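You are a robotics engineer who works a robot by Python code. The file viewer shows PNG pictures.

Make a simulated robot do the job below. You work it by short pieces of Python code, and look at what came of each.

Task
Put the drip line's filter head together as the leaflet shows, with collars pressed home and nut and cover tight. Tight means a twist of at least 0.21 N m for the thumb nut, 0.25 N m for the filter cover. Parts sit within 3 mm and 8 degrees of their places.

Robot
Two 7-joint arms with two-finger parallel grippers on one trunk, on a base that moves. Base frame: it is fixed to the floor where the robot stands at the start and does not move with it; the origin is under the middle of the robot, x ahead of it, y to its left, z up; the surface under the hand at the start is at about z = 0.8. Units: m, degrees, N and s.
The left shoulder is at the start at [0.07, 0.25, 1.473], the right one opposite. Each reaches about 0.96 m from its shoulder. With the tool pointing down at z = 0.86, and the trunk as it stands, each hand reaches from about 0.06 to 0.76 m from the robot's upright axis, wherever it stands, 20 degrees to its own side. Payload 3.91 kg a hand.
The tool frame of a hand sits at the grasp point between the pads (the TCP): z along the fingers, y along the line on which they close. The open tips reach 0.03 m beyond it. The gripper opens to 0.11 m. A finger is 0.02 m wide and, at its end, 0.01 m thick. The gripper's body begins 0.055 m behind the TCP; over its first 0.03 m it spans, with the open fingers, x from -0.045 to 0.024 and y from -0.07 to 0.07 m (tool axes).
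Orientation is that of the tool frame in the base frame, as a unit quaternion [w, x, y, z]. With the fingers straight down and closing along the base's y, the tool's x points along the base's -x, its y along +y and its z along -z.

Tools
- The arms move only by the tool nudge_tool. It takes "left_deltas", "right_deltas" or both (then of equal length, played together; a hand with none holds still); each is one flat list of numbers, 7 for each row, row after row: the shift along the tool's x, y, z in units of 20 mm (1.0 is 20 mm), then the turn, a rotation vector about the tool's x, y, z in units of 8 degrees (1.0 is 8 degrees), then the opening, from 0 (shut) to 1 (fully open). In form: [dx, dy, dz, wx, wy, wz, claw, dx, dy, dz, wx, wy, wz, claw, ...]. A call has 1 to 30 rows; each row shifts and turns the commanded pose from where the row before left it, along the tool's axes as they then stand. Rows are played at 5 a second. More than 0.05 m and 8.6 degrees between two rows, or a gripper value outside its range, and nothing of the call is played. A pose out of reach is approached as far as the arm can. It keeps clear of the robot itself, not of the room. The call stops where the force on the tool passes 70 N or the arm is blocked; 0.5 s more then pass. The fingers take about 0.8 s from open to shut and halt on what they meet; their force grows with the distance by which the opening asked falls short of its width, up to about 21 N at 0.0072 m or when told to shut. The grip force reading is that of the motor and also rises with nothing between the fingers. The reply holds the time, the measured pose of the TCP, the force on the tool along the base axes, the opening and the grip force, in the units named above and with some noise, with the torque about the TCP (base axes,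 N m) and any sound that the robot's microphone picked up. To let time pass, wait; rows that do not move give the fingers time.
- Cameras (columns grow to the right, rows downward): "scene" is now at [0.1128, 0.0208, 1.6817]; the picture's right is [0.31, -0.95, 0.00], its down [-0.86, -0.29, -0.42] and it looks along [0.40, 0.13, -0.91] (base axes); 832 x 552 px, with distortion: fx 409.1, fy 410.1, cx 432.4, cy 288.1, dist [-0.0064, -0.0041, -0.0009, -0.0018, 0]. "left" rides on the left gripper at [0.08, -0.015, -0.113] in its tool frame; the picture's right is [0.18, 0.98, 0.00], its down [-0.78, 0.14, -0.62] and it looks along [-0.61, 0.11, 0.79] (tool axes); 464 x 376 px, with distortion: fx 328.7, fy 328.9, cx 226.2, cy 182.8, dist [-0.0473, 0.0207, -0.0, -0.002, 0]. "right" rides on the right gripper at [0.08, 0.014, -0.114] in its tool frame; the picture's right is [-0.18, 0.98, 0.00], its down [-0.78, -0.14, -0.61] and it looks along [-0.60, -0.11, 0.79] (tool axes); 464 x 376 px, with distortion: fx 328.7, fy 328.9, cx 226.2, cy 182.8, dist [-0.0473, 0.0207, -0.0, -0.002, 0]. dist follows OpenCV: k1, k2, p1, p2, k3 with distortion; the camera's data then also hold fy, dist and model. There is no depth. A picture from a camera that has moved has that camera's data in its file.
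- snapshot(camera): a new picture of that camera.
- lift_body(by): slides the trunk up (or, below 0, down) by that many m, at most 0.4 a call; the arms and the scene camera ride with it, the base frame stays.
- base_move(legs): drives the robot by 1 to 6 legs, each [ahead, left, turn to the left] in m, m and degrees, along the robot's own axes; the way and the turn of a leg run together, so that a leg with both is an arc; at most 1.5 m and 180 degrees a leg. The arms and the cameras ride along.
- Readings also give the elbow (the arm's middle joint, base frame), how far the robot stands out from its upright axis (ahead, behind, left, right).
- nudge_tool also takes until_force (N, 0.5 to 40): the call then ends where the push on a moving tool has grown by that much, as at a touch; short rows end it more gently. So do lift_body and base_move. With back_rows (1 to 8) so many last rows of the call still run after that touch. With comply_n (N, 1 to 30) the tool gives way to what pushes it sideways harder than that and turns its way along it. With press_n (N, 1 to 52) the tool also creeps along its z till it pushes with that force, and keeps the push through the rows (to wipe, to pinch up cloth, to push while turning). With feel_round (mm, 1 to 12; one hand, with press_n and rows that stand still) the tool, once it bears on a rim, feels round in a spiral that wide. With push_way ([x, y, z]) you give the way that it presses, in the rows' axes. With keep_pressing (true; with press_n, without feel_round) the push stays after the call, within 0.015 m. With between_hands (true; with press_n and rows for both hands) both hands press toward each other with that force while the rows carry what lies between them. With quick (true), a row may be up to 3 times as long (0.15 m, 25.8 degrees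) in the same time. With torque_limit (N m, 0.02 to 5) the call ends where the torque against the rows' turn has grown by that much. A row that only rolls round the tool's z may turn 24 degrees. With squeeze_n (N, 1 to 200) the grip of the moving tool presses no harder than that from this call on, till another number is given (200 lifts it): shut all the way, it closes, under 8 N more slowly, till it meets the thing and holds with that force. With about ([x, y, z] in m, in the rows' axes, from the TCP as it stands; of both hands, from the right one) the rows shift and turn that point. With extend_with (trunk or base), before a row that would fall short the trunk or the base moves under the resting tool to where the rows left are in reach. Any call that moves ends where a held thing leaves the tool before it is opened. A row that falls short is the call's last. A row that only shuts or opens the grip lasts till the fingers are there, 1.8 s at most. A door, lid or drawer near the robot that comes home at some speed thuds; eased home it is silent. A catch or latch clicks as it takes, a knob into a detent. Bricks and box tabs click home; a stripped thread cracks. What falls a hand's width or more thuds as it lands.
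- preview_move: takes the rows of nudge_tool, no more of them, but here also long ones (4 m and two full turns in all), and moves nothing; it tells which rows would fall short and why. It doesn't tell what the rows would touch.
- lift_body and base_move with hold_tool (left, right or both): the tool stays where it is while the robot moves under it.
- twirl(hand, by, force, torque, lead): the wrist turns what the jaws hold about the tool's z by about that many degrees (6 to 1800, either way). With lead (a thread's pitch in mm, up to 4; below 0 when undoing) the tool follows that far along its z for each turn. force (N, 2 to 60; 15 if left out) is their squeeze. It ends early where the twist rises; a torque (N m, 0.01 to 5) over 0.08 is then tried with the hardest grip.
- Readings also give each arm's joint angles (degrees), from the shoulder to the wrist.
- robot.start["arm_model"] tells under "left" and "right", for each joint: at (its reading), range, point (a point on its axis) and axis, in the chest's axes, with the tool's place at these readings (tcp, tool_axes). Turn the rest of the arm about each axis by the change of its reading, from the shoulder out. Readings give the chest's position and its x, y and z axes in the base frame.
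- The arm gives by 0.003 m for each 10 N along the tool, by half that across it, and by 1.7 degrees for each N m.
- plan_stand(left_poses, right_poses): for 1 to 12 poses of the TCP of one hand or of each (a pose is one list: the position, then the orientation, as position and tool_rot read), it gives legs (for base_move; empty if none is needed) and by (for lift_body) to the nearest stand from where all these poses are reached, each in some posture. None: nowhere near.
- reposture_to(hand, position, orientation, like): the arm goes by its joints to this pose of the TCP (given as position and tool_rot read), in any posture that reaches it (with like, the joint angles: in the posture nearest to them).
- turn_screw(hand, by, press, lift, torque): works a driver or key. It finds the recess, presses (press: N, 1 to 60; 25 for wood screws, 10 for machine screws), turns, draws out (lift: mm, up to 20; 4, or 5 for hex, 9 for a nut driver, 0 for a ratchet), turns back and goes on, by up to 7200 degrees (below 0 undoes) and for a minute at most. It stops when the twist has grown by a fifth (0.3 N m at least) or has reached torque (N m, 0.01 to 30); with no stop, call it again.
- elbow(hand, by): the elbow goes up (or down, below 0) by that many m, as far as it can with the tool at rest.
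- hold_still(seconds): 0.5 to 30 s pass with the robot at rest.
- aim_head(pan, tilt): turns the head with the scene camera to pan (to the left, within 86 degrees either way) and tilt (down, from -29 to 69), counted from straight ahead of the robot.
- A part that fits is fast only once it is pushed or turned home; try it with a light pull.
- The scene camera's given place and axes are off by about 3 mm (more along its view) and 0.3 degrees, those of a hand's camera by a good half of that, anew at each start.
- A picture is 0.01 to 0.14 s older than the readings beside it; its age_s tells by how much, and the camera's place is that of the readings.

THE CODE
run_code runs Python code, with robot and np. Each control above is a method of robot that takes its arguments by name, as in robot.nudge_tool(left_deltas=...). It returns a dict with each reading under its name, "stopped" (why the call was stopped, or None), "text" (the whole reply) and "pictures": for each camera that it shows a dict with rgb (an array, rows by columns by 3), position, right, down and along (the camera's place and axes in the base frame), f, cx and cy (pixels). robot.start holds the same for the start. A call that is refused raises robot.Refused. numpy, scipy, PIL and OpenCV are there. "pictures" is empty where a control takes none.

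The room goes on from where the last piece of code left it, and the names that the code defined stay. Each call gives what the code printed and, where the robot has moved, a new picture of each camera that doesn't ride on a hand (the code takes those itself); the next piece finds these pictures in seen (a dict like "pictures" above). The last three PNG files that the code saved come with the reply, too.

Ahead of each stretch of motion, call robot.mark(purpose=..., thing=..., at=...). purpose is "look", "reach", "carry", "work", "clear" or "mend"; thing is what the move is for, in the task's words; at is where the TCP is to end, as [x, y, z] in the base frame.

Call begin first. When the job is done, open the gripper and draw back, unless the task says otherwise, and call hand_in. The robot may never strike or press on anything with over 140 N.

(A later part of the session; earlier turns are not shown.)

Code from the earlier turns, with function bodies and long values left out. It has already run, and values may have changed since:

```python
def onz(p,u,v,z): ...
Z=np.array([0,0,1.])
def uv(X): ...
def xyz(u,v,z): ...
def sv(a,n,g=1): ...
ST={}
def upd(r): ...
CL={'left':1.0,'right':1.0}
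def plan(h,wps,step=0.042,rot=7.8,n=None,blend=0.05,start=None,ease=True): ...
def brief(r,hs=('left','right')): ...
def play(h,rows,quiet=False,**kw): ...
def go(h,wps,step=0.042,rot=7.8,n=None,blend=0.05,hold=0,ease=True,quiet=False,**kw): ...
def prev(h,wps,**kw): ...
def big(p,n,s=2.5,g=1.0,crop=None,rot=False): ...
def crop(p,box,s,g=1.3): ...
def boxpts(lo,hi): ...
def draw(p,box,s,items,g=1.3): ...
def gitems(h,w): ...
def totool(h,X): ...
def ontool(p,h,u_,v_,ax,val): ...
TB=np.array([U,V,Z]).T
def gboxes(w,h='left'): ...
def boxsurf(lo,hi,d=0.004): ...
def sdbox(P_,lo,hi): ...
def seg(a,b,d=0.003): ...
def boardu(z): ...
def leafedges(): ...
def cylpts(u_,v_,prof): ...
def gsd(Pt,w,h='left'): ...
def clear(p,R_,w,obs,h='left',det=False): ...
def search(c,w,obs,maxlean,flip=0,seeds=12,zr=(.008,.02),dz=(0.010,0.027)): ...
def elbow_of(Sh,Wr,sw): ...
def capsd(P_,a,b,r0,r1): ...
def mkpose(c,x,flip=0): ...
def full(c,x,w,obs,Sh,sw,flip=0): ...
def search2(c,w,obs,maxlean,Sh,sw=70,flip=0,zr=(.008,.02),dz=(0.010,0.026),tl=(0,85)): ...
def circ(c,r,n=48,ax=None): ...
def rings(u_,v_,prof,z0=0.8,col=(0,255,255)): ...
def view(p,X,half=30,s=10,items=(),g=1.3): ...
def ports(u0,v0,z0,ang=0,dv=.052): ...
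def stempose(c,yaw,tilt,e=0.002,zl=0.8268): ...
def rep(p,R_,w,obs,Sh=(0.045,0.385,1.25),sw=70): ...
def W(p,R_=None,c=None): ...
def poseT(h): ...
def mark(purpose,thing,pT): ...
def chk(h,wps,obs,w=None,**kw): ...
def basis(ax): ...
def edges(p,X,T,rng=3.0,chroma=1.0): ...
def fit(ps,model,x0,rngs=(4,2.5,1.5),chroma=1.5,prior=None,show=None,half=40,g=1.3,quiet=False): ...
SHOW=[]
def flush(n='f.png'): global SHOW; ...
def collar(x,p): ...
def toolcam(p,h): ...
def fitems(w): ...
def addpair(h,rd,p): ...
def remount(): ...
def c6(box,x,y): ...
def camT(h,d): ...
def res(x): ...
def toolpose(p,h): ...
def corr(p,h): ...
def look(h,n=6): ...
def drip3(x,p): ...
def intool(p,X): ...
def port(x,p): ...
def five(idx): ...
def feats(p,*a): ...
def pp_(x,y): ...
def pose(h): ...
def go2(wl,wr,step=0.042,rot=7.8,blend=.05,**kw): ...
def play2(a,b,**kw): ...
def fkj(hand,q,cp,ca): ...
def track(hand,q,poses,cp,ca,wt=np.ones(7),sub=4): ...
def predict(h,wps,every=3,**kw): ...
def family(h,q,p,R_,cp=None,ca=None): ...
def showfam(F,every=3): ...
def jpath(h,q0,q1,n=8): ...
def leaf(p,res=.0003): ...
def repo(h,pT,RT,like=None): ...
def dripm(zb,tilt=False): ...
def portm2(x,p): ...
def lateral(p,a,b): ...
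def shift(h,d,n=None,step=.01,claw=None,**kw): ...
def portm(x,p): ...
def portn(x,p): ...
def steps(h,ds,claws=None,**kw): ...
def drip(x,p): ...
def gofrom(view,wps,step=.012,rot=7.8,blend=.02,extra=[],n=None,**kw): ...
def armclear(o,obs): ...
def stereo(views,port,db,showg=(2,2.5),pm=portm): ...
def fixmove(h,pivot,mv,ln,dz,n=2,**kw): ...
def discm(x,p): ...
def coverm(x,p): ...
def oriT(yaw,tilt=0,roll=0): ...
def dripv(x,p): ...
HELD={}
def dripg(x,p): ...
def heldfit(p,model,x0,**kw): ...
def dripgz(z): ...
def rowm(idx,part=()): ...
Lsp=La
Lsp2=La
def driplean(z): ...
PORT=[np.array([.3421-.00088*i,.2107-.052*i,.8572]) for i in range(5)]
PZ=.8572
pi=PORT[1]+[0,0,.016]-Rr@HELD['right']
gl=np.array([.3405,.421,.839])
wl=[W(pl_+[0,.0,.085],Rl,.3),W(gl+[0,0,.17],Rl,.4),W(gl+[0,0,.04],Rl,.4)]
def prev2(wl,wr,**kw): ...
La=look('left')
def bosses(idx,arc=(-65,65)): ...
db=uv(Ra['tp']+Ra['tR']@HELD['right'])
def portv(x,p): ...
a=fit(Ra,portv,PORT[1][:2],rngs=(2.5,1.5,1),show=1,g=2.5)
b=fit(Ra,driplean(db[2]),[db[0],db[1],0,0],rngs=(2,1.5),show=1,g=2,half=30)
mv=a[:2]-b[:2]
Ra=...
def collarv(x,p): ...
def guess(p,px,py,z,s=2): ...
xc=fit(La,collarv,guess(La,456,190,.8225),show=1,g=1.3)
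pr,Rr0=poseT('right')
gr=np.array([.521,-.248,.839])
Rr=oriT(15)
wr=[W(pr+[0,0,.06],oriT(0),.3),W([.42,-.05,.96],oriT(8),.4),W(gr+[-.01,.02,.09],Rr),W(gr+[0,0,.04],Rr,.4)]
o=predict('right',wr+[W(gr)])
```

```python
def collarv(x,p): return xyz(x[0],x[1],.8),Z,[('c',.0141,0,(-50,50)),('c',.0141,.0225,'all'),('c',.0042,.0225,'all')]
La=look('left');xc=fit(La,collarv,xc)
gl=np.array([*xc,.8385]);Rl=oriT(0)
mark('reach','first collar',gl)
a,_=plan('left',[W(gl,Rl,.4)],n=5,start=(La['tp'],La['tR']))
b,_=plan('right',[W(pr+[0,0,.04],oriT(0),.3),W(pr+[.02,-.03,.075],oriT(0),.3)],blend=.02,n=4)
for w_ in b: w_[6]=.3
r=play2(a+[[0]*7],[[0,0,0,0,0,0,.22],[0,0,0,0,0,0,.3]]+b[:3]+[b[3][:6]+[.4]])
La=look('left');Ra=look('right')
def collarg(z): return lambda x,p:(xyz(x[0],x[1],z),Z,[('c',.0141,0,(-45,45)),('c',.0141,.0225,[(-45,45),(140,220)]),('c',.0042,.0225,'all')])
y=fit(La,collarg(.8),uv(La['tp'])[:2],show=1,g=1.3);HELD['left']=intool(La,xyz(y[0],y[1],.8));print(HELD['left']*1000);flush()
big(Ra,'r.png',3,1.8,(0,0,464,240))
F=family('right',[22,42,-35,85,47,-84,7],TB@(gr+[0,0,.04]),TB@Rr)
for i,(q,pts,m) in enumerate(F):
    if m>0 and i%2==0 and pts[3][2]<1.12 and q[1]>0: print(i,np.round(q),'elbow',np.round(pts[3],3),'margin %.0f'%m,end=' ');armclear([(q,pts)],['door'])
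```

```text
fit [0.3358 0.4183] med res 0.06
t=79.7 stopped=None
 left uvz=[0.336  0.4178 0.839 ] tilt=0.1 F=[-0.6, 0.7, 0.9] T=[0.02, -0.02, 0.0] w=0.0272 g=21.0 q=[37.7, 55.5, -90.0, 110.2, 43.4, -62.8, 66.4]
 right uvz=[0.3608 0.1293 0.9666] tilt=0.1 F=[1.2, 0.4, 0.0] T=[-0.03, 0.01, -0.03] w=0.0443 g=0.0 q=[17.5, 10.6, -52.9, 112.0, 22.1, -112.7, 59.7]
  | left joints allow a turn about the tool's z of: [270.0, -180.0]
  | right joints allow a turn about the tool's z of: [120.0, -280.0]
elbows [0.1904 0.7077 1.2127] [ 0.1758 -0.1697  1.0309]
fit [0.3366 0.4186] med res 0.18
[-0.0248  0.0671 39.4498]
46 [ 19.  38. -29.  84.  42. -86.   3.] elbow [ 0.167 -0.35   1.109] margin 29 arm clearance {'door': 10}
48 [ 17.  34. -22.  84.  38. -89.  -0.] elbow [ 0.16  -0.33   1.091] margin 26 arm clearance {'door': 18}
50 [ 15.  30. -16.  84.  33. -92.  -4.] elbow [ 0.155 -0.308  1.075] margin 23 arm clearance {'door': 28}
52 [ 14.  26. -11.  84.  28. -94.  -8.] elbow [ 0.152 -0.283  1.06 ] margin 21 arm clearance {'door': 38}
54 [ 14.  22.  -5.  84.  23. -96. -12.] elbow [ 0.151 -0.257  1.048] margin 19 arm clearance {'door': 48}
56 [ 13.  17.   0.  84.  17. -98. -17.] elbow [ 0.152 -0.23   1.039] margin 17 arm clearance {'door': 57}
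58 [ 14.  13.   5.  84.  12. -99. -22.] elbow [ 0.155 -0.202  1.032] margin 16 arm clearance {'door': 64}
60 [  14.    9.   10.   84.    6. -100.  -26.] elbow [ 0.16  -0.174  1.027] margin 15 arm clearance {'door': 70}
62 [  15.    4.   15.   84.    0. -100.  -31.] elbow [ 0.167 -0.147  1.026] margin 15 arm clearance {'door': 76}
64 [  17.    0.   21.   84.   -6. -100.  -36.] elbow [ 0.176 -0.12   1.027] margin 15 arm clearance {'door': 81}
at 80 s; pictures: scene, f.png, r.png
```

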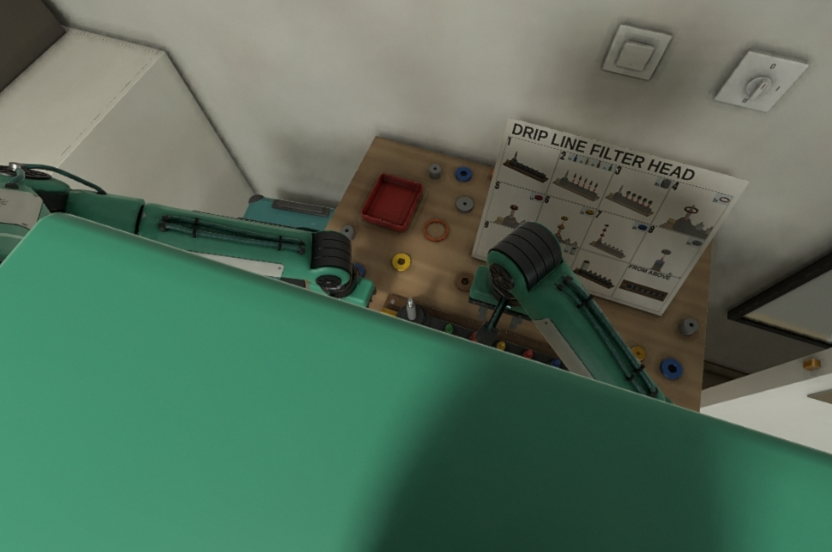

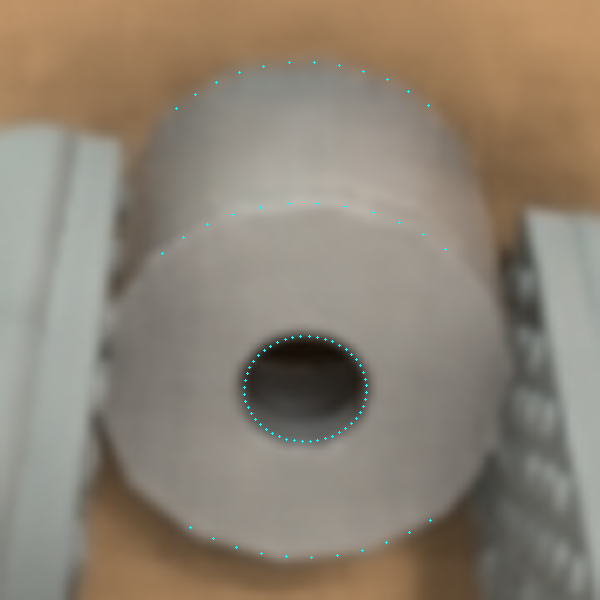

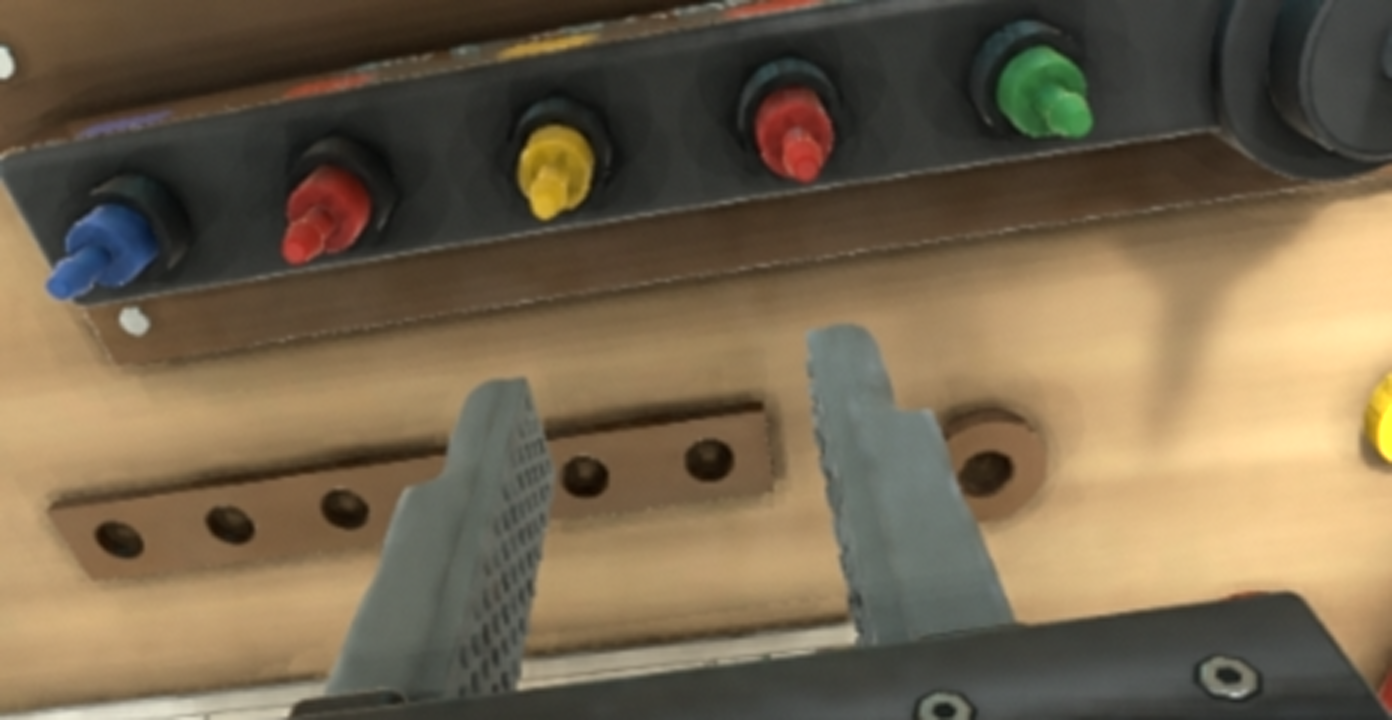

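```python
like=F[56][0];jpath('right',ST['right_joint angles'],like)
mark('reach','collar at the right edge',gr)
r=repo('right',gr+[0,0,.04],Rr,like)
Ra=look('right')
pl_,Rl0=poseT('left');Rl=oriT(0)
pi=PORT[0]+[0,0,.038]-Rl@HELD['left']
wl=[W(pl_+[0,0,.175],Rl,0),W(pi+[0,0,.08],Rl),W(pi)]
chk('left',wl+[W(pi-[0,0,.05])],['spindle','cover'],w=.028)
mark('carry','first collar onto the green dripper',pi-[0,0,.05])
r=go('left',wl,blend=.035)
La=look('left');big(La,'l.png',3,1.5,(0,0,464,240));big(Ra,'r.png',2,1.5,(0,0,464,240))
```

```text
tcp [0.356 0.13  0.968] tilt nan elbow [ 0.175 -0.168  1.031]
tcp [0.401 0.093 0.955] tilt nan elbow [ 0.172 -0.176  1.032]
tcp [0.441 0.048 0.942] tilt nan elbow [ 0.17  -0.185  1.032]
tcp [ 0.474 -0.004  0.93 ] tilt nan elbow [ 0.167 -0.194  1.033]
tcp [ 0.499 -0.061  0.917] tilt nan elbow [ 0.164 -0.203  1.034]
tcp [ 0.515 -0.122  0.904] tilt nan elbow [ 0.16  -0.212  1.036]
tcp [ 0.523 -0.185  0.891] tilt nan elbow [ 0.156 -0.221  1.037]
tcp [ 0.521 -0.248  0.879] tilt nan elbow [ 0.152 -0.23   1.039]
t=82.6 stopped=None
 right uvz=[ 0.5209 -0.2472  0.8792] tilt=0.3 F=[0.1, -0.5, -0.2] T=[0.0, 0.02, 0.0] w=0.0443 g=0.1 q=[12.7, 18.3, -0.8, 85.3, 18.1, -97.5, -15.5]
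elbow [ 0.147  -0.2368  1.0385]
clearance {'table': 16.8, 'spindle': 15.9, 'cover': 21.3}
t=86.0 stopped=None
 left uvz=[0.3407 0.2119 0.9367] tilt=0.3 F=[-0.4, -0.4, 0.5] T=[0.0, 0.02, 0.01] w=0.0272 g=21.3 q=[46.3, 31.4, -89.8, 116.7, 46.0, -86.8, 86.3]
  | left joints allow a turn about the tool's z of: [290.0, -150.0]
at 86 s; pictures: scene, l.png, r.png
```

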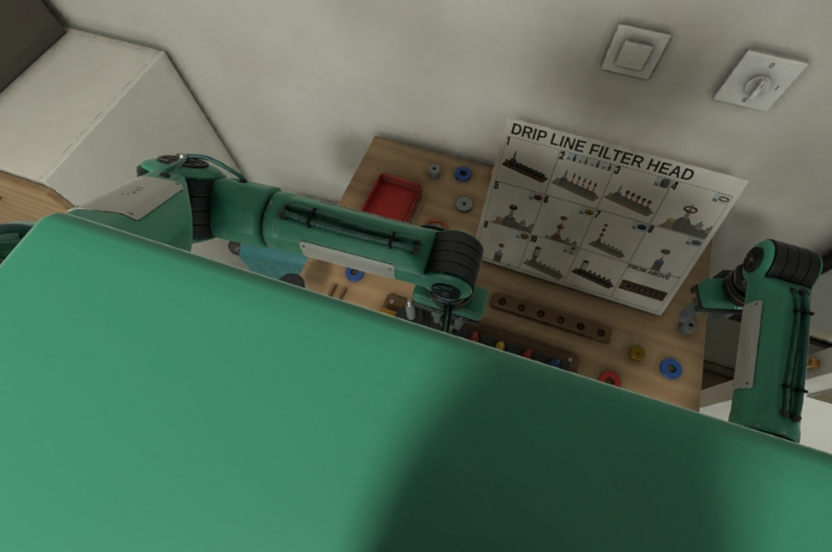

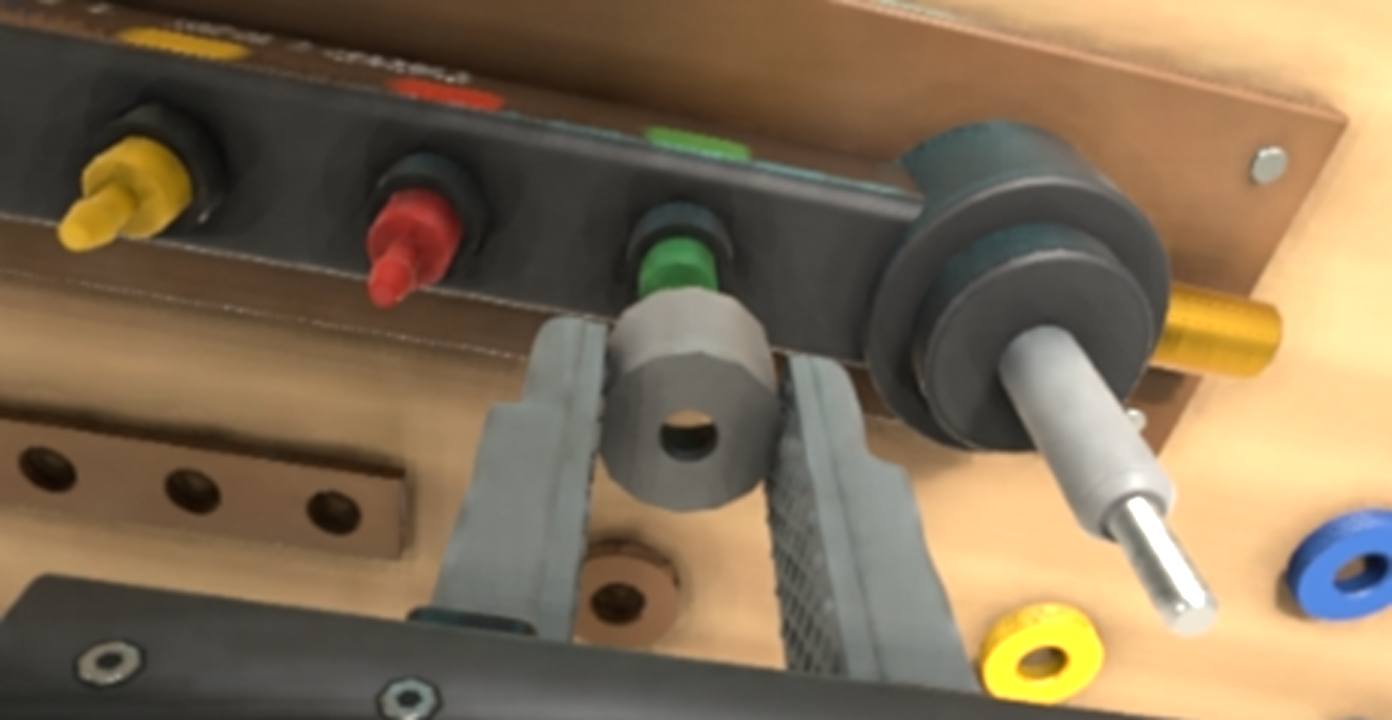

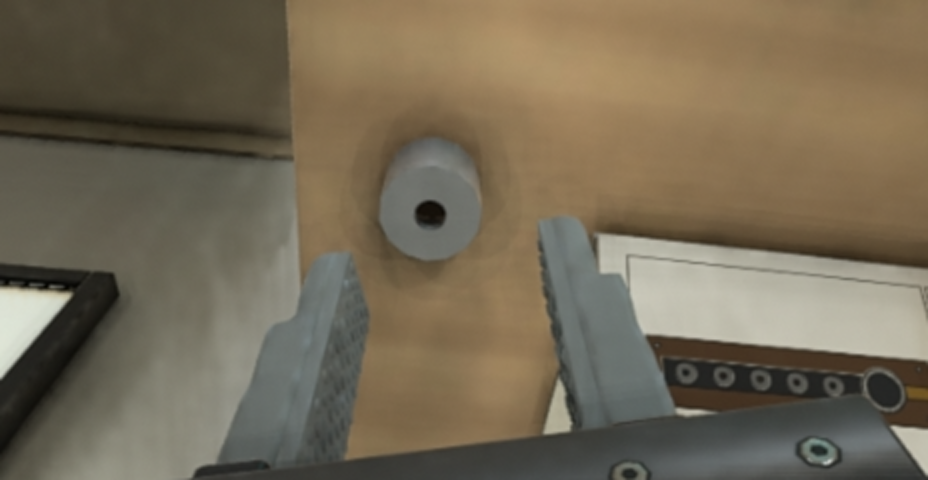

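```python
def bosses(idx,arc=(-60,60)):
    def m(x,p): return [(xyz(x[0]-i*.00088,x[1]-i*.052,PZ),Z,[('c',.011,-.012,arc),('c',.011,0,(-50,50)),('c',.0076,0,(-45,45))]) for i in idx]
    return m
def off(view,i,nb,g=2.5):
    h=view['h'];db=uv(view['tp']+view['tR']@HELD[h])
    a=fit(view,bosses([i]),PORT[0][:2],rngs=(3,2,1.2),show=1,g=g,half=30)
    a2=fit(view,bosses(nb),PORT[0][:2],rngs=(3,2,1.2))
    b=fit(view,collarg(db[2]),db[:2],rngs=(3,2,1.5),show=1,g=1.5)
    mv=(a+a2)/2+[-i*.00088,-i*.052]-b;print('bottom',db,'move',mv*1000);return mv,db
mv,db=off(La,0,[1,2])
Lsp3=La
def head(x,p): return xyz(x[0],x[1],0),Z,[('c',x[2],x[3],[(-100,100)]),('c',x[4],x[5],[(-130,130)]),('c',x[4],x[3],[(-70,70)]),('s',x[6],x[5]+.003,x[6],x[7]-.003),('c',x[6],x[5],(-70,70)),('c',x[6],x[7],[(90,130),(230,270)]),('s',x[8],x[7]+.008,x[8],x[9]-.002),('c',x[8],x[9],'far')]
xh=fit([Lsp,Lsp3],head,[.3435,.2865,.031,.853,.023,.865,.007,.917,.004,.94],rngs=(8,5,3,2,1.5),show=1,g=1.8)
flush()
```

```text
fit [0.3427 0.2108] med res 0.06
fit [0.3427 0.2105] med res 0.00
fit [0.3413 0.2121] med res 0.08
bottom [0.3415 0.2121 0.898 ] move [ 1.3553 -1.4689]
fit [0.3537 0.2978 0.0361 0.8277 0.027  0.8433 0.0089 0.899  0.0036 0.9264] med res 0.00
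at 86 s; pictures: f.png
```

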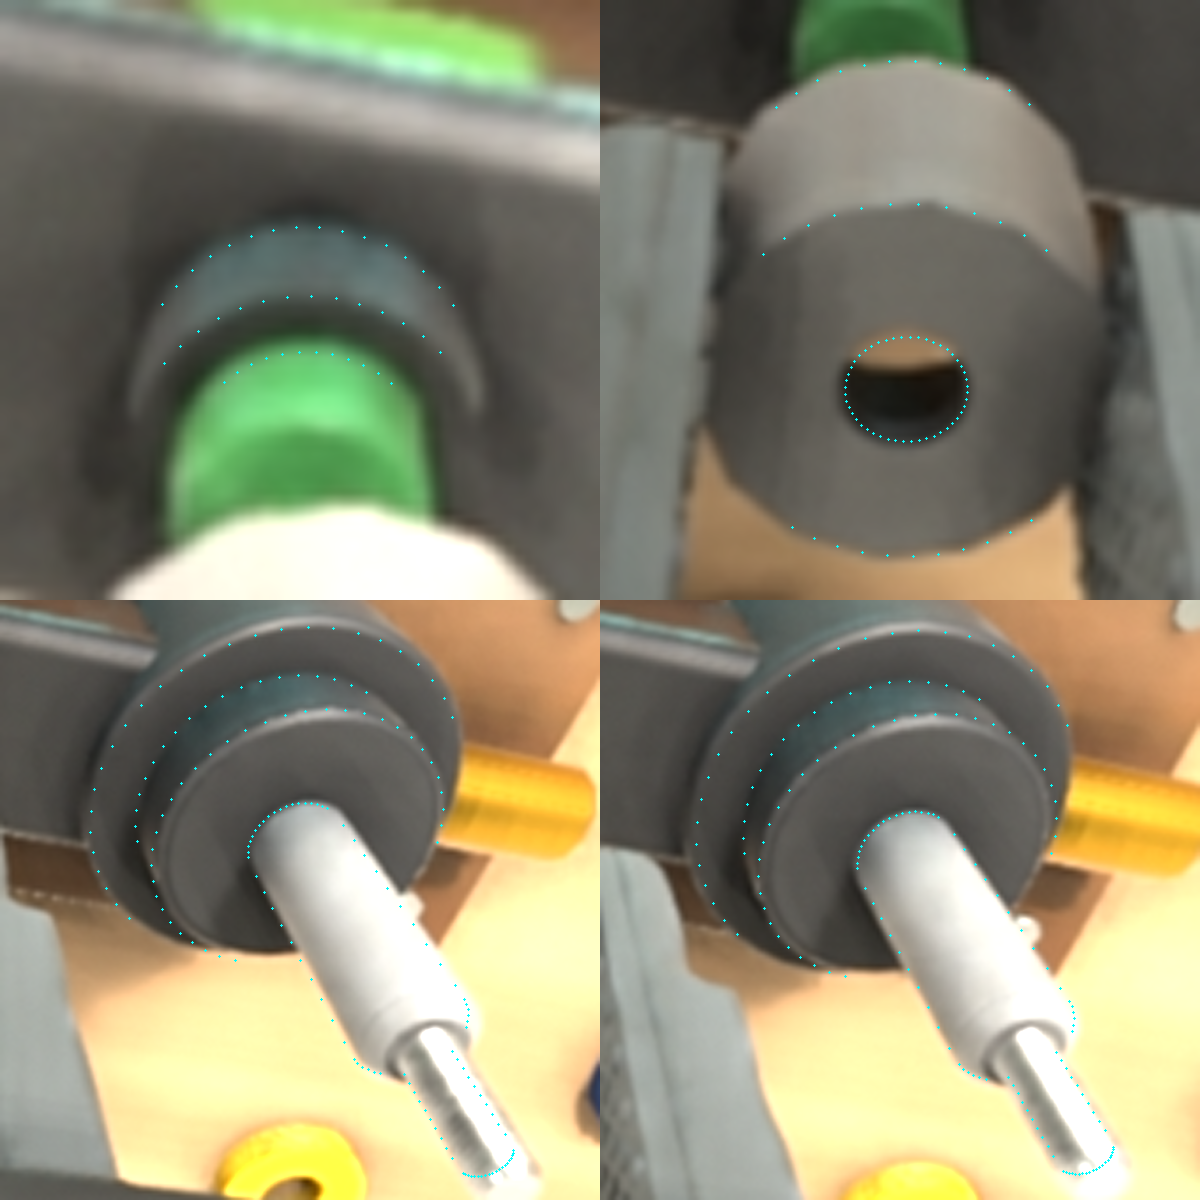

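```python
for p in(Lsp,Lsp2):
    x=fit(p,rowm([0,1],[0]),[.342,.2108,.8572,-.00088],prior=[1,1,.00001,.00001],quiet=True)
    for i in(0,1):
        m=lambda y,p:(xyz(x[0]-i*.00088,x[1]-i*.052,PZ),Z,[('c',y[0],-.012,(-60,60)),('c',y[1],0,(-50,50))])
        fit(p,m,[.0113,.011],rngs=(2,1.5))
def head(x,p): return xyz(.3421+.0013,x[0],0),Z,[('c',x[1],x[2],[(-100,100)]),('c',x[3],x[4],[(-130,130)]),('c',x[3],x[2],[(-70,70)]),('s',x[5],x[4]+.003,x[5],x[6]-.003),('c',x[5],x[4],(-70,70)),('c',x[5],x[6],[(90,130),(230,270)]),('s',x[7],x[6]+.008,x[7],x[8]-.002),('c',x[7],x[8],'far')]
for p in (Lsp,Lsp3): xh=fit(p,head,[.2875,.031,.852,.023,.866,.0078,.917,.004,.94],rngs=(6,4,3,2,1.5),show=1,g=1.2)
flush()
```

```text
fit [0.011 0.011] med res 0.08
fit [0.011  0.0111] med res 0.08
fit [0.011 0.011] med res 0.05
fit [0.0109 0.0111] med res 0.02
fit [0.2863 0.0318 0.8496 0.0231 0.8665 0.0087 0.9163 0.0032 0.9409] med res 0.02
fit [0.286  0.0318 0.8529 0.0238 0.8671 0.008  0.918  0.0036 0.9403] med res 0.01
at 86 s; pictures: f.png
```

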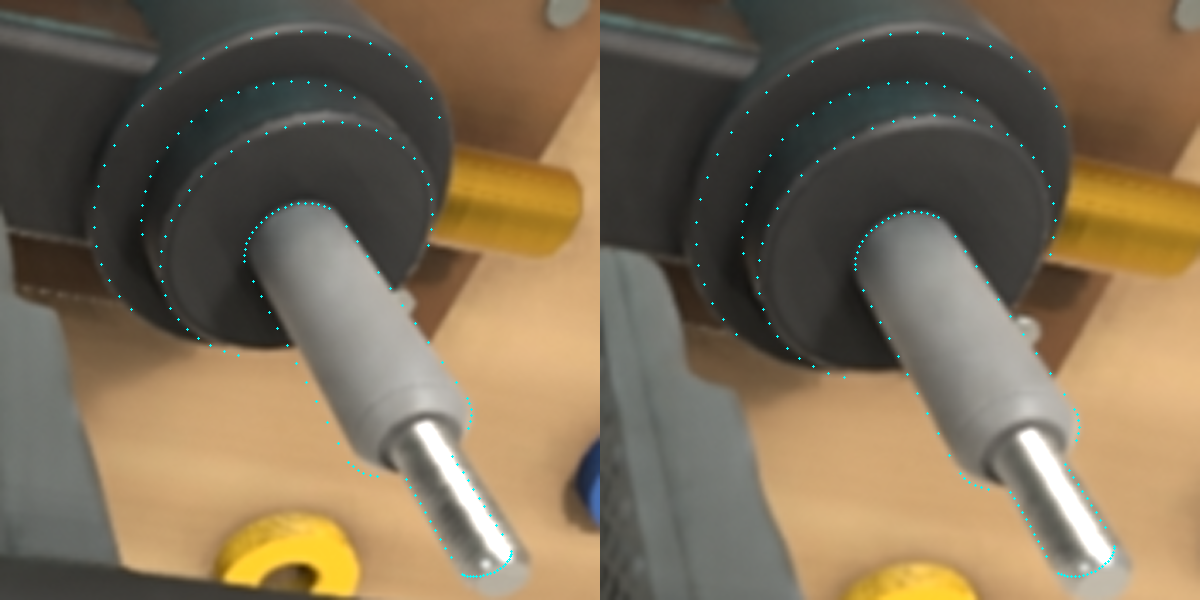

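```python
def bosses(idx,arc=(-60,60)):
    def m(x,p): return [(xyz(x[0]-i*.00088,x[1]-i*.052,PZ),Z,[('c',.011,-.012,arc),('c',.011,0,(-50,50))]) for i in idx]
    return m
mv,db=off(La,0,[1,2]);SHOW.clear()
r=steps('left',[[mv[0],mv[1],-.005],[0,0,-.012],[0,0,.870-db[2]+.017]])
La=look('left');mv,db=off(La,0,[1]);flush()
```

```text
fit [0.3427 0.2108] med res 0.10
fit [0.3428 0.2103] med res 0.00
fit [0.3413 0.2121] med res 0.08
bottom [0.3415 0.2121 0.898 ] move [ 1.4255 -1.6074]
t=87.0 stopped=None
 left uvz=[0.3441 0.2105 0.9068] tilt=0.3 F=[0.0, 0.1, 3.1] T=[-0.01, 0.02, -0.03] w=0.0272 g=21.4 q=[44.5, 30.6, -90.6, 112.6, 44.0, -83.9, 84.6]
  | left joints allow a turn about the tool's z of: [290.0, -150.0]
fit [0.3413 0.2106] med res 0.07
fit [0.3414 0.2105] med res 0.03
fit [0.3442 0.2105] med res 0.11
bottom [0.3443 0.2106 0.8669] move [-2.7838  0.0775]
at 87 s; pictures: scene, f.png
```

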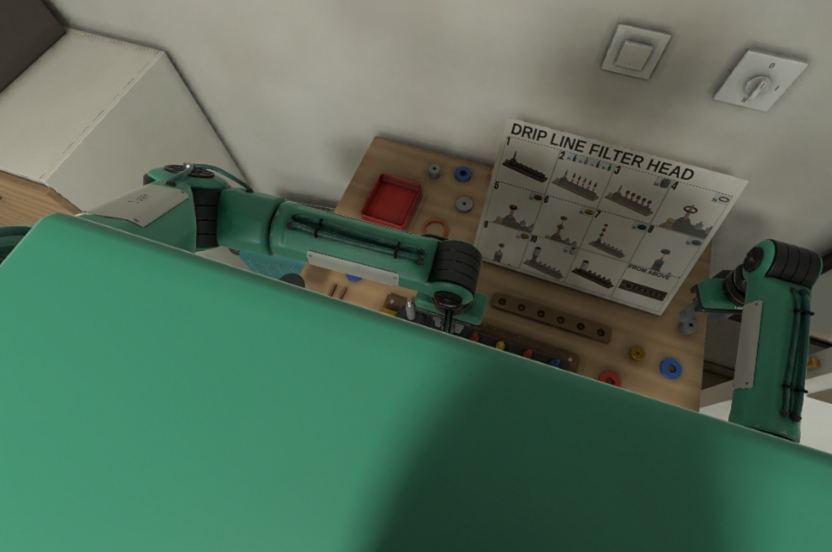

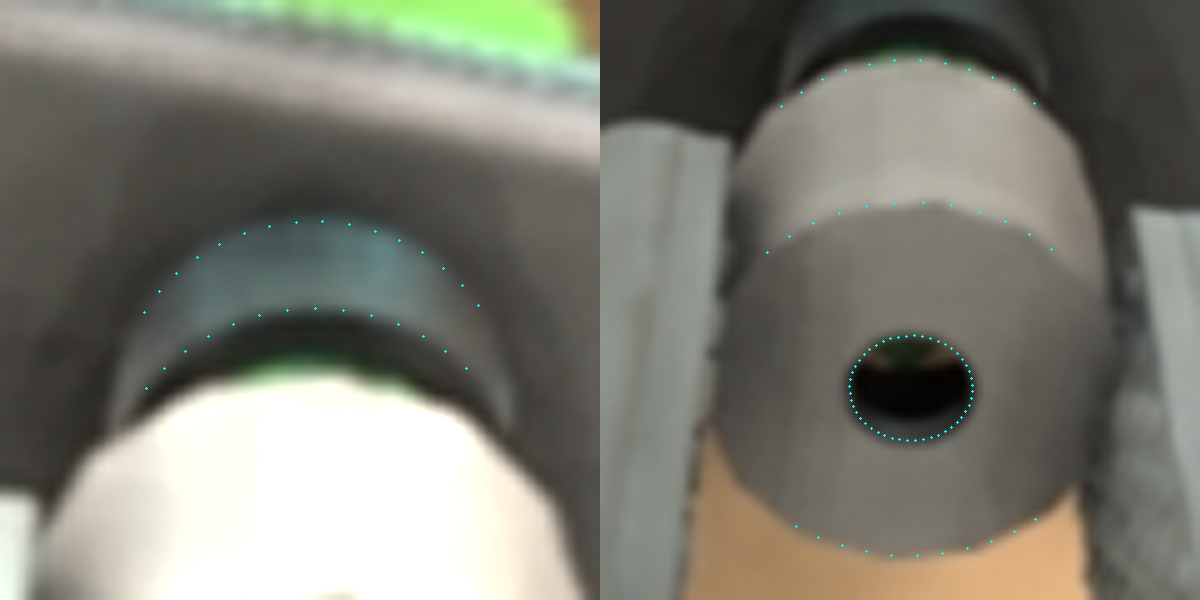

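```python
r=steps('left',[[-.0027,0,.0015]])
La=look('left');mv,db=off(La,0,[1]);SHOW.clear()
r=upd(robot.hold_still(seconds=.5));brief(r,('left',))
La=look('left');mv,db=off(La,0,[1]);flush()
```

```text
t=87.5 stopped=None
 left uvz=[0.3419 0.2113 0.9078] tilt=0.4 F=[0.8, -0.5, -0.5] T=[0.0, -0.02, -0.02] w=0.0272 g=20.5 q=[44.3, 30.7, -90.7, 113.0, 43.7, -84.0, 85.0]
  | left joints allow a turn about the tool's z of: [290.0, -150.0]
fit [0.342  0.2104] med res 0.03
fit [0.3421 0.2102] med res 0.01
fit [0.3419 0.211 ] med res 0.15
bottom [0.3422 0.2111 0.8681] move [ 0.1449 -0.6574]
t=88.0 stopped=None
 left uvz=[0.3418 0.2111 0.908 ] tilt=0.4 F=[0.4, -0.3, -0.5] T=[-0.02, 0.03, -0.03] w=0.0272 g=21.1 q=[44.3, 30.7, -90.7, 113.0, 43.8, -84.0, 84.9]
  | left_mean force: [-0.3, 0.25, -0.03]
  | right_mean force: [-0.45, 0.09, 0.42]
fit [0.3421 0.2104] med res 0.02
fit [0.3422 0.2102] med res 0.02
fit [0.3419 0.2107] med res 0.13
bottom [0.3422 0.2109 0.8683] move [ 0.2064 -0.4724]
at 88 s; pictures: scene, f.png
```

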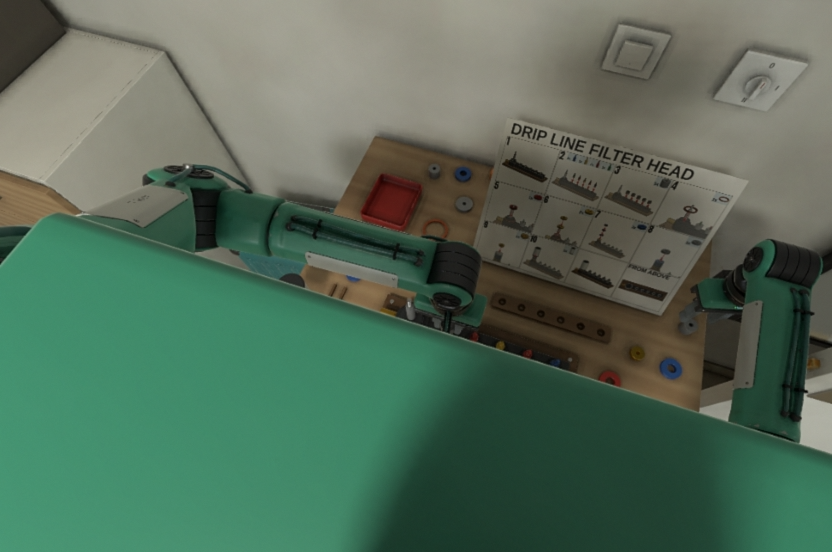

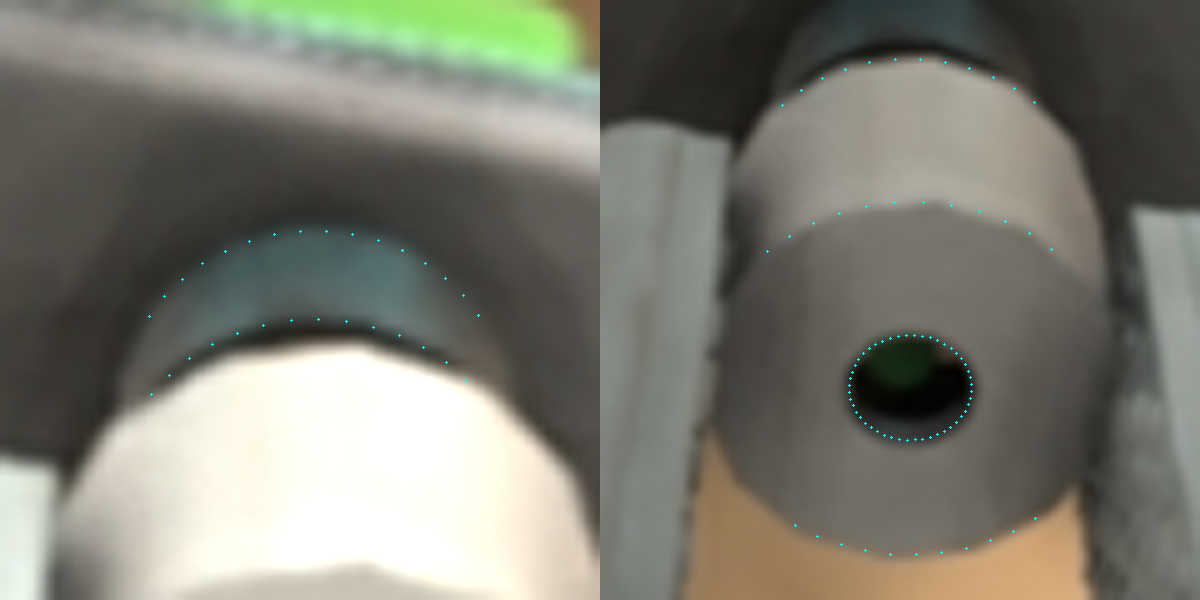

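```python
r=steps('left',[[-.0002,-.0005,-.002]]+[[0,0,-.003]]*8,until_force=5)
La=look('left');print(uv(La['tp']+La['tR']@HELD['left']));big(La,'l.png',6,1.8,(130,50,330,200))
```

```text
t=90.4 stopped=stopped in row 9 (left hand): the force on the tool changed by as much as was asked; the commanded pose now lies on the row's line, as far along as the tool got
 left uvz=[0.3419 0.2115 0.8886] tilt=0.5 F=[2.6, -1.5, 1.2] T=[0.06, -0.07, 0.06] w=0.0272 g=20.8 q=[42.9, 30.3, -91.2, 110.9, 42.2, -82.3, 84.3]
  | left joints allow a turn about the tool's z of: [290.0, -150.0]
  | heard: snap
  | stopped in row 9 (left hand): the force on the tool changed by as much as was asked; the commanded pose now lies on the row's line, as far along as the tool got
[0.3423 0.2113 0.85  ]
at 90 s; pictures: scene, l.png
```

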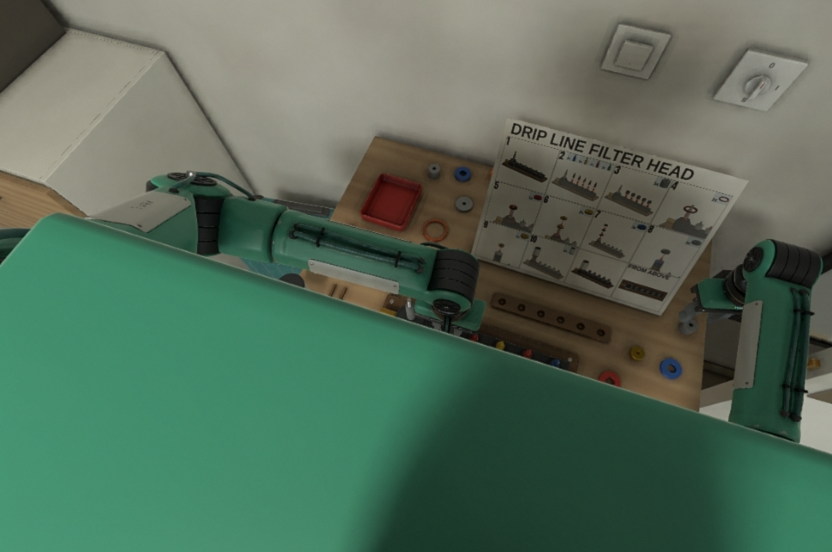

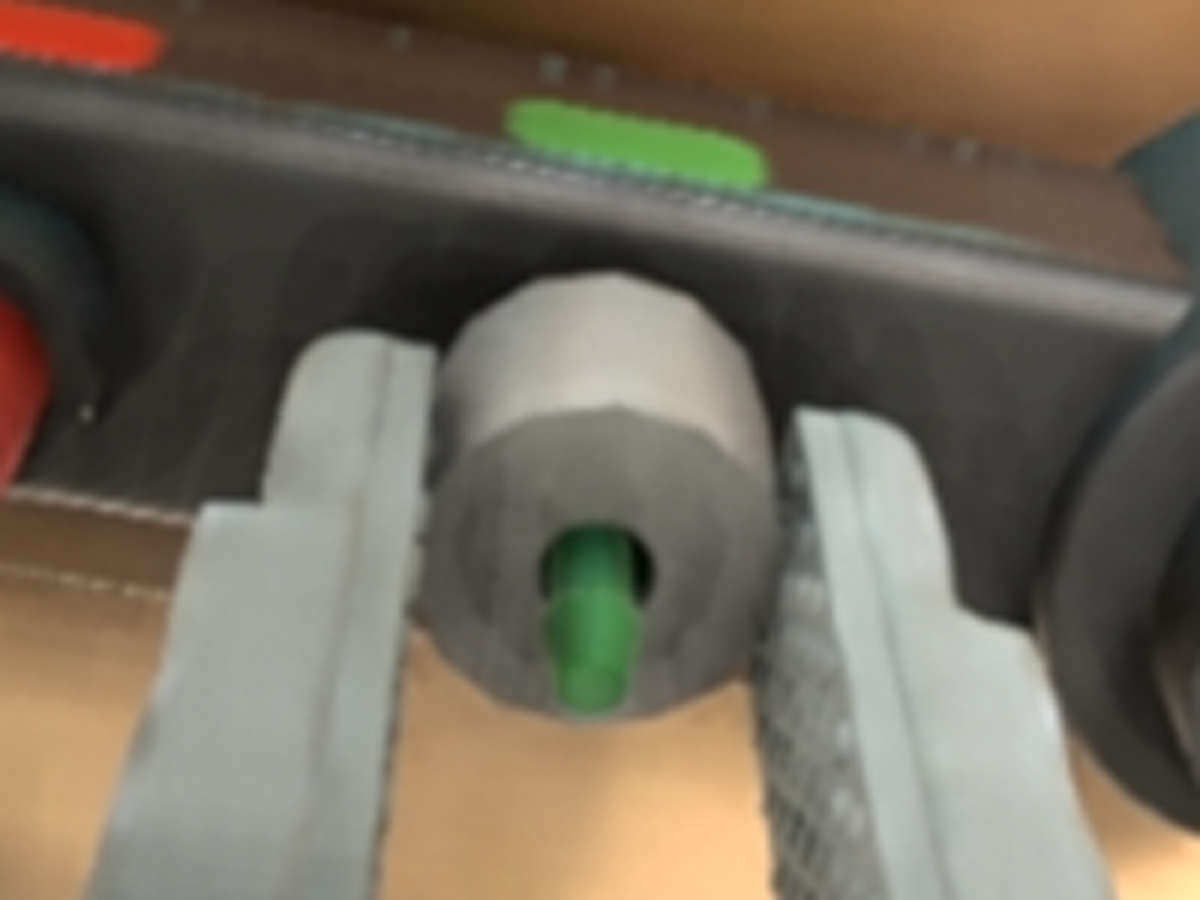

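```python
mark('work','press the first collar home',poseT('left')[0])
r=steps('left',[[0,0,-.0015]]*5,until_force=14)
La=look('left');print(uv(La['tp']+La['tR']@HELD['left']))
c1=La
r=steps('left',[[0,0,.001]]*4,until_force=3)
La=look('left');print(uv(La['tp']+La['tR']@HELD['left']))
sv(np.hstack([crop(c1,(170,50,290,200),5,1.8),crop(La,(170,50,290,200),5,1.8)]),'a.png')
```

```text
t=91.9 stopped=stopped in row 5 (left hand): the force on the tool changed by as much as was asked; the commanded pose now lies on the row's line, as far along as the tool got
 left uvz=[0.3406 0.2105 0.8873] tilt=0.3 F=[1.1, 0.0, -0.8] T=[-0.05, -0.04, 0.02] w=0.0271 g=20.1 q=[42.7, 30.3, -91.0, 110.7, 42.2, -82.2, 84.1]
  | left joints allow a turn about the tool's z of: [290.0, -150.0]
  | stopped in row 5 (left hand): the force on the tool changed by as much as was asked; the commanded pose now lies on the row's line, as far along as the tool got
[0.3401 0.21   0.8482]
t=92.9 stopped=stopped in row 3 (left hand): the force on the tool changed by as much as was asked; the commanded pose now lies on the row's line, as far along as the tool got
 left uvz=[0.3406 0.2106 0.8872] tilt=0.3 F=[0.9, -0.9, -1.1] T=[-0.09, 0.01, 0.02] w=0.0271 g=20.7 q=[42.7, 30.4, -90.9, 110.7, 42.3, -82.1, 84.0]
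  | left joints allow a turn about the tool's z of: [290.0, -150.0]
  | stopped in row 3 (left hand): the force on the tool changed by as much as was asked; the commanded pose now lies on the row's line, as far along as the tool got
[0.34   0.21   0.8481]
at 93 s; pictures: scene, a.png
```

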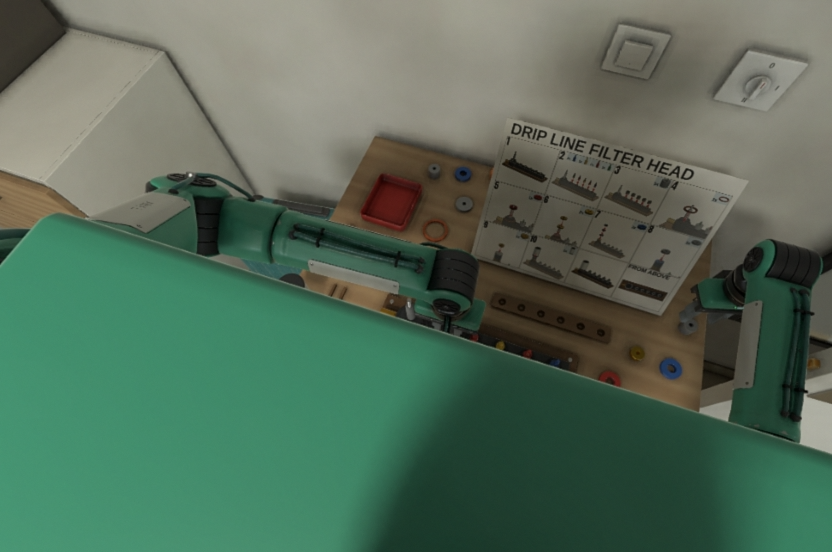

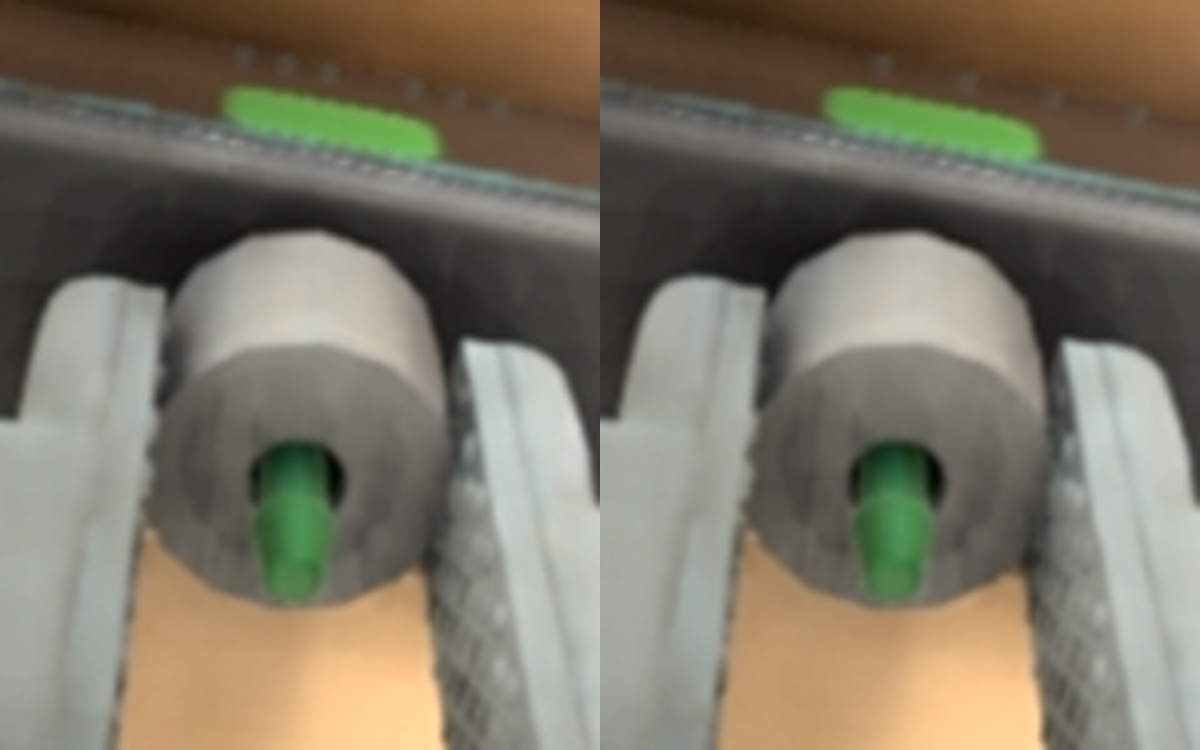

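```python
Ra=look('right');xc=fit(Ra,collarv,guess(Ra,430,213,.8225),show=1,g=1.5)
gr=np.array([*xc,.8385]);Rr=oriT(15)
mark('reach','collar at the right edge',gr)
b,_=plan('right',[W(gr+[0,0,.022],Rr,.4),W(gr,Rr,.4)],n=5,blend=.01,start=(Ra['tp'],Ra['tR']))
a=[[0,0,0,0,0,0,.33],[0,0,0,0,0,0,.36],[0,0,-.5,0,0,0,.36],[0,0,-1.3,0,0,0,.36],[0,0,-1.3,0,0,0,.36]]
r=play2(a,b);r=play('right',[[0]*7],quiet=True);print(r['right_gripper_width'])
Ra=look('right')
y=fit(Ra,collarg(.8),uv(Ra['tp'])[:2],show=1,g=1.5);HELD['right']=intool(Ra,xyz(y[0],y[1],.8));print(HELD['right']*1000);flush()
pr,Rr0=poseT('right');pl_,Rl0=poseT('left')
Rr=oriT(0);pi=PORT[4]+[0,0,.038]-Rr@HELD['right']
wr=[W(pr+[-.005,0,.08],Rr0,0),W(pi+[.03,-.04,.04],Rr),W(pi+[0,0,.025]),W(pi)]
gl=np.array([.506,.501,.8385]);Rl=oriT(0)
wl=[W(pl_+[.02,0,.05],Rl,.4),W([.44,.33,.99]),W(gl+[0,-.01,.10],Rl,.4),W(gl+[0,0,.04],Rl,.4)]
o=predict('right',wr+[W(pi-[0,0,.05])]);armclear(o,['door','leaf']);chk('right',wr,['nut','door'],w=.028)
o=predict('left',wl+[W(gl)]);armclear(o,['cover','spindle']);chk('left',wl+[W(gl)],['cover','spindle']);prev2(wl,wr)
```

```text
fit [ 0.5188 -0.2543] med res 0.07
t=94.3 stopped=None
 left uvz=[0.3431 0.2108 0.9516] tilt=0.1 F=[-0.3, 0.6, -0.4] T=[0.03, 0.0, -0.02] w=0.0398 g=0.0 q=[45.8, 31.3, -87.4, 118.0, 46.9, -89.3, 86.0]
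 right uvz=[ 0.5185 -0.2535  0.8375] tilt=0.3 F=[0.3, 0.7, 0.1] T=[0.0, -0.04, -0.01] w=0.0443 g=0.0 q=[12.1, 18.0, -1.2, 79.8, 17.8, -91.7, -16.7]
  | left joints allow a turn about the tool's z of: [290.0, -150.0]
  | right joints allow a turn about the tool's z of: [160.0, -180.0]
elbows [0.3001 0.5806 1.1588] [ 0.1435 -0.2328  1.0346]
0.0271
fit [ 0.5202 -0.254 ] med res 0.14
[-1.2672  0.0369 39.1274]
0 [ 12.  18.  -1.  82.  18. -95. -16.] elbow [ 0.146 -0.239  1.038] wrist [ 0.517 -0.254  1.05 ]
3 [   8.   15.   -1.  101.   16. -108.   -7.] elbow [ 0.118 -0.219  1.025] wrist [ 0.475 -0.197  1.123]
6 [   2.   10.   -9.  115.   11. -115.   10.] elbow [ 0.076 -0.182  1.011] wrist [ 0.411 -0.102  1.148]
9 [   1.   16.  -31.  123.   16. -114.   38.] elbow [ 0.071 -0.217  1.018] wrist [ 0.345 -0.007  1.153]
12 [  -2.   17.  -34.  114.   13. -102.   38.] elbow [ 0.045 -0.219  1.018] wrist [0.337 0.003 1.074]
arm clearance {'door': 50, 'leaf': 110}
clearance {'table': 16.1, 'leaf': 35.4}
0 [ 48.  32. -86. 118.  50. -91.  85.] elbow [0.305 0.578 1.17 ] wrist [0.351 0.211 1.161]
3 [ 52.  42. -81. 116.  57. -87.  73.] elbow [0.29  0.638 1.215] wrist [0.414 0.29  1.184]
6 [ 52.  51. -80. 107.  61. -78.  57.] elbow [0.254 0.686 1.244] wrist [0.466 0.394 1.159]
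9 [ 50.  55. -79.  94.  65. -69.  41.] elbow [0.234 0.703 1.251] wrist [0.505 0.492 1.113]
12 [ 45.  50. -81.  82.  63. -61.  37.] elbow [0.24  0.679 1.215] wrist [0.506 0.501 1.029]
arm clearance {'cover': 142, 'spindle': 179}
clearance {'table': 8.5, 'spindle': 39.4}
12 every row is in reach
at 95 s; pictures: scene, f.png
```

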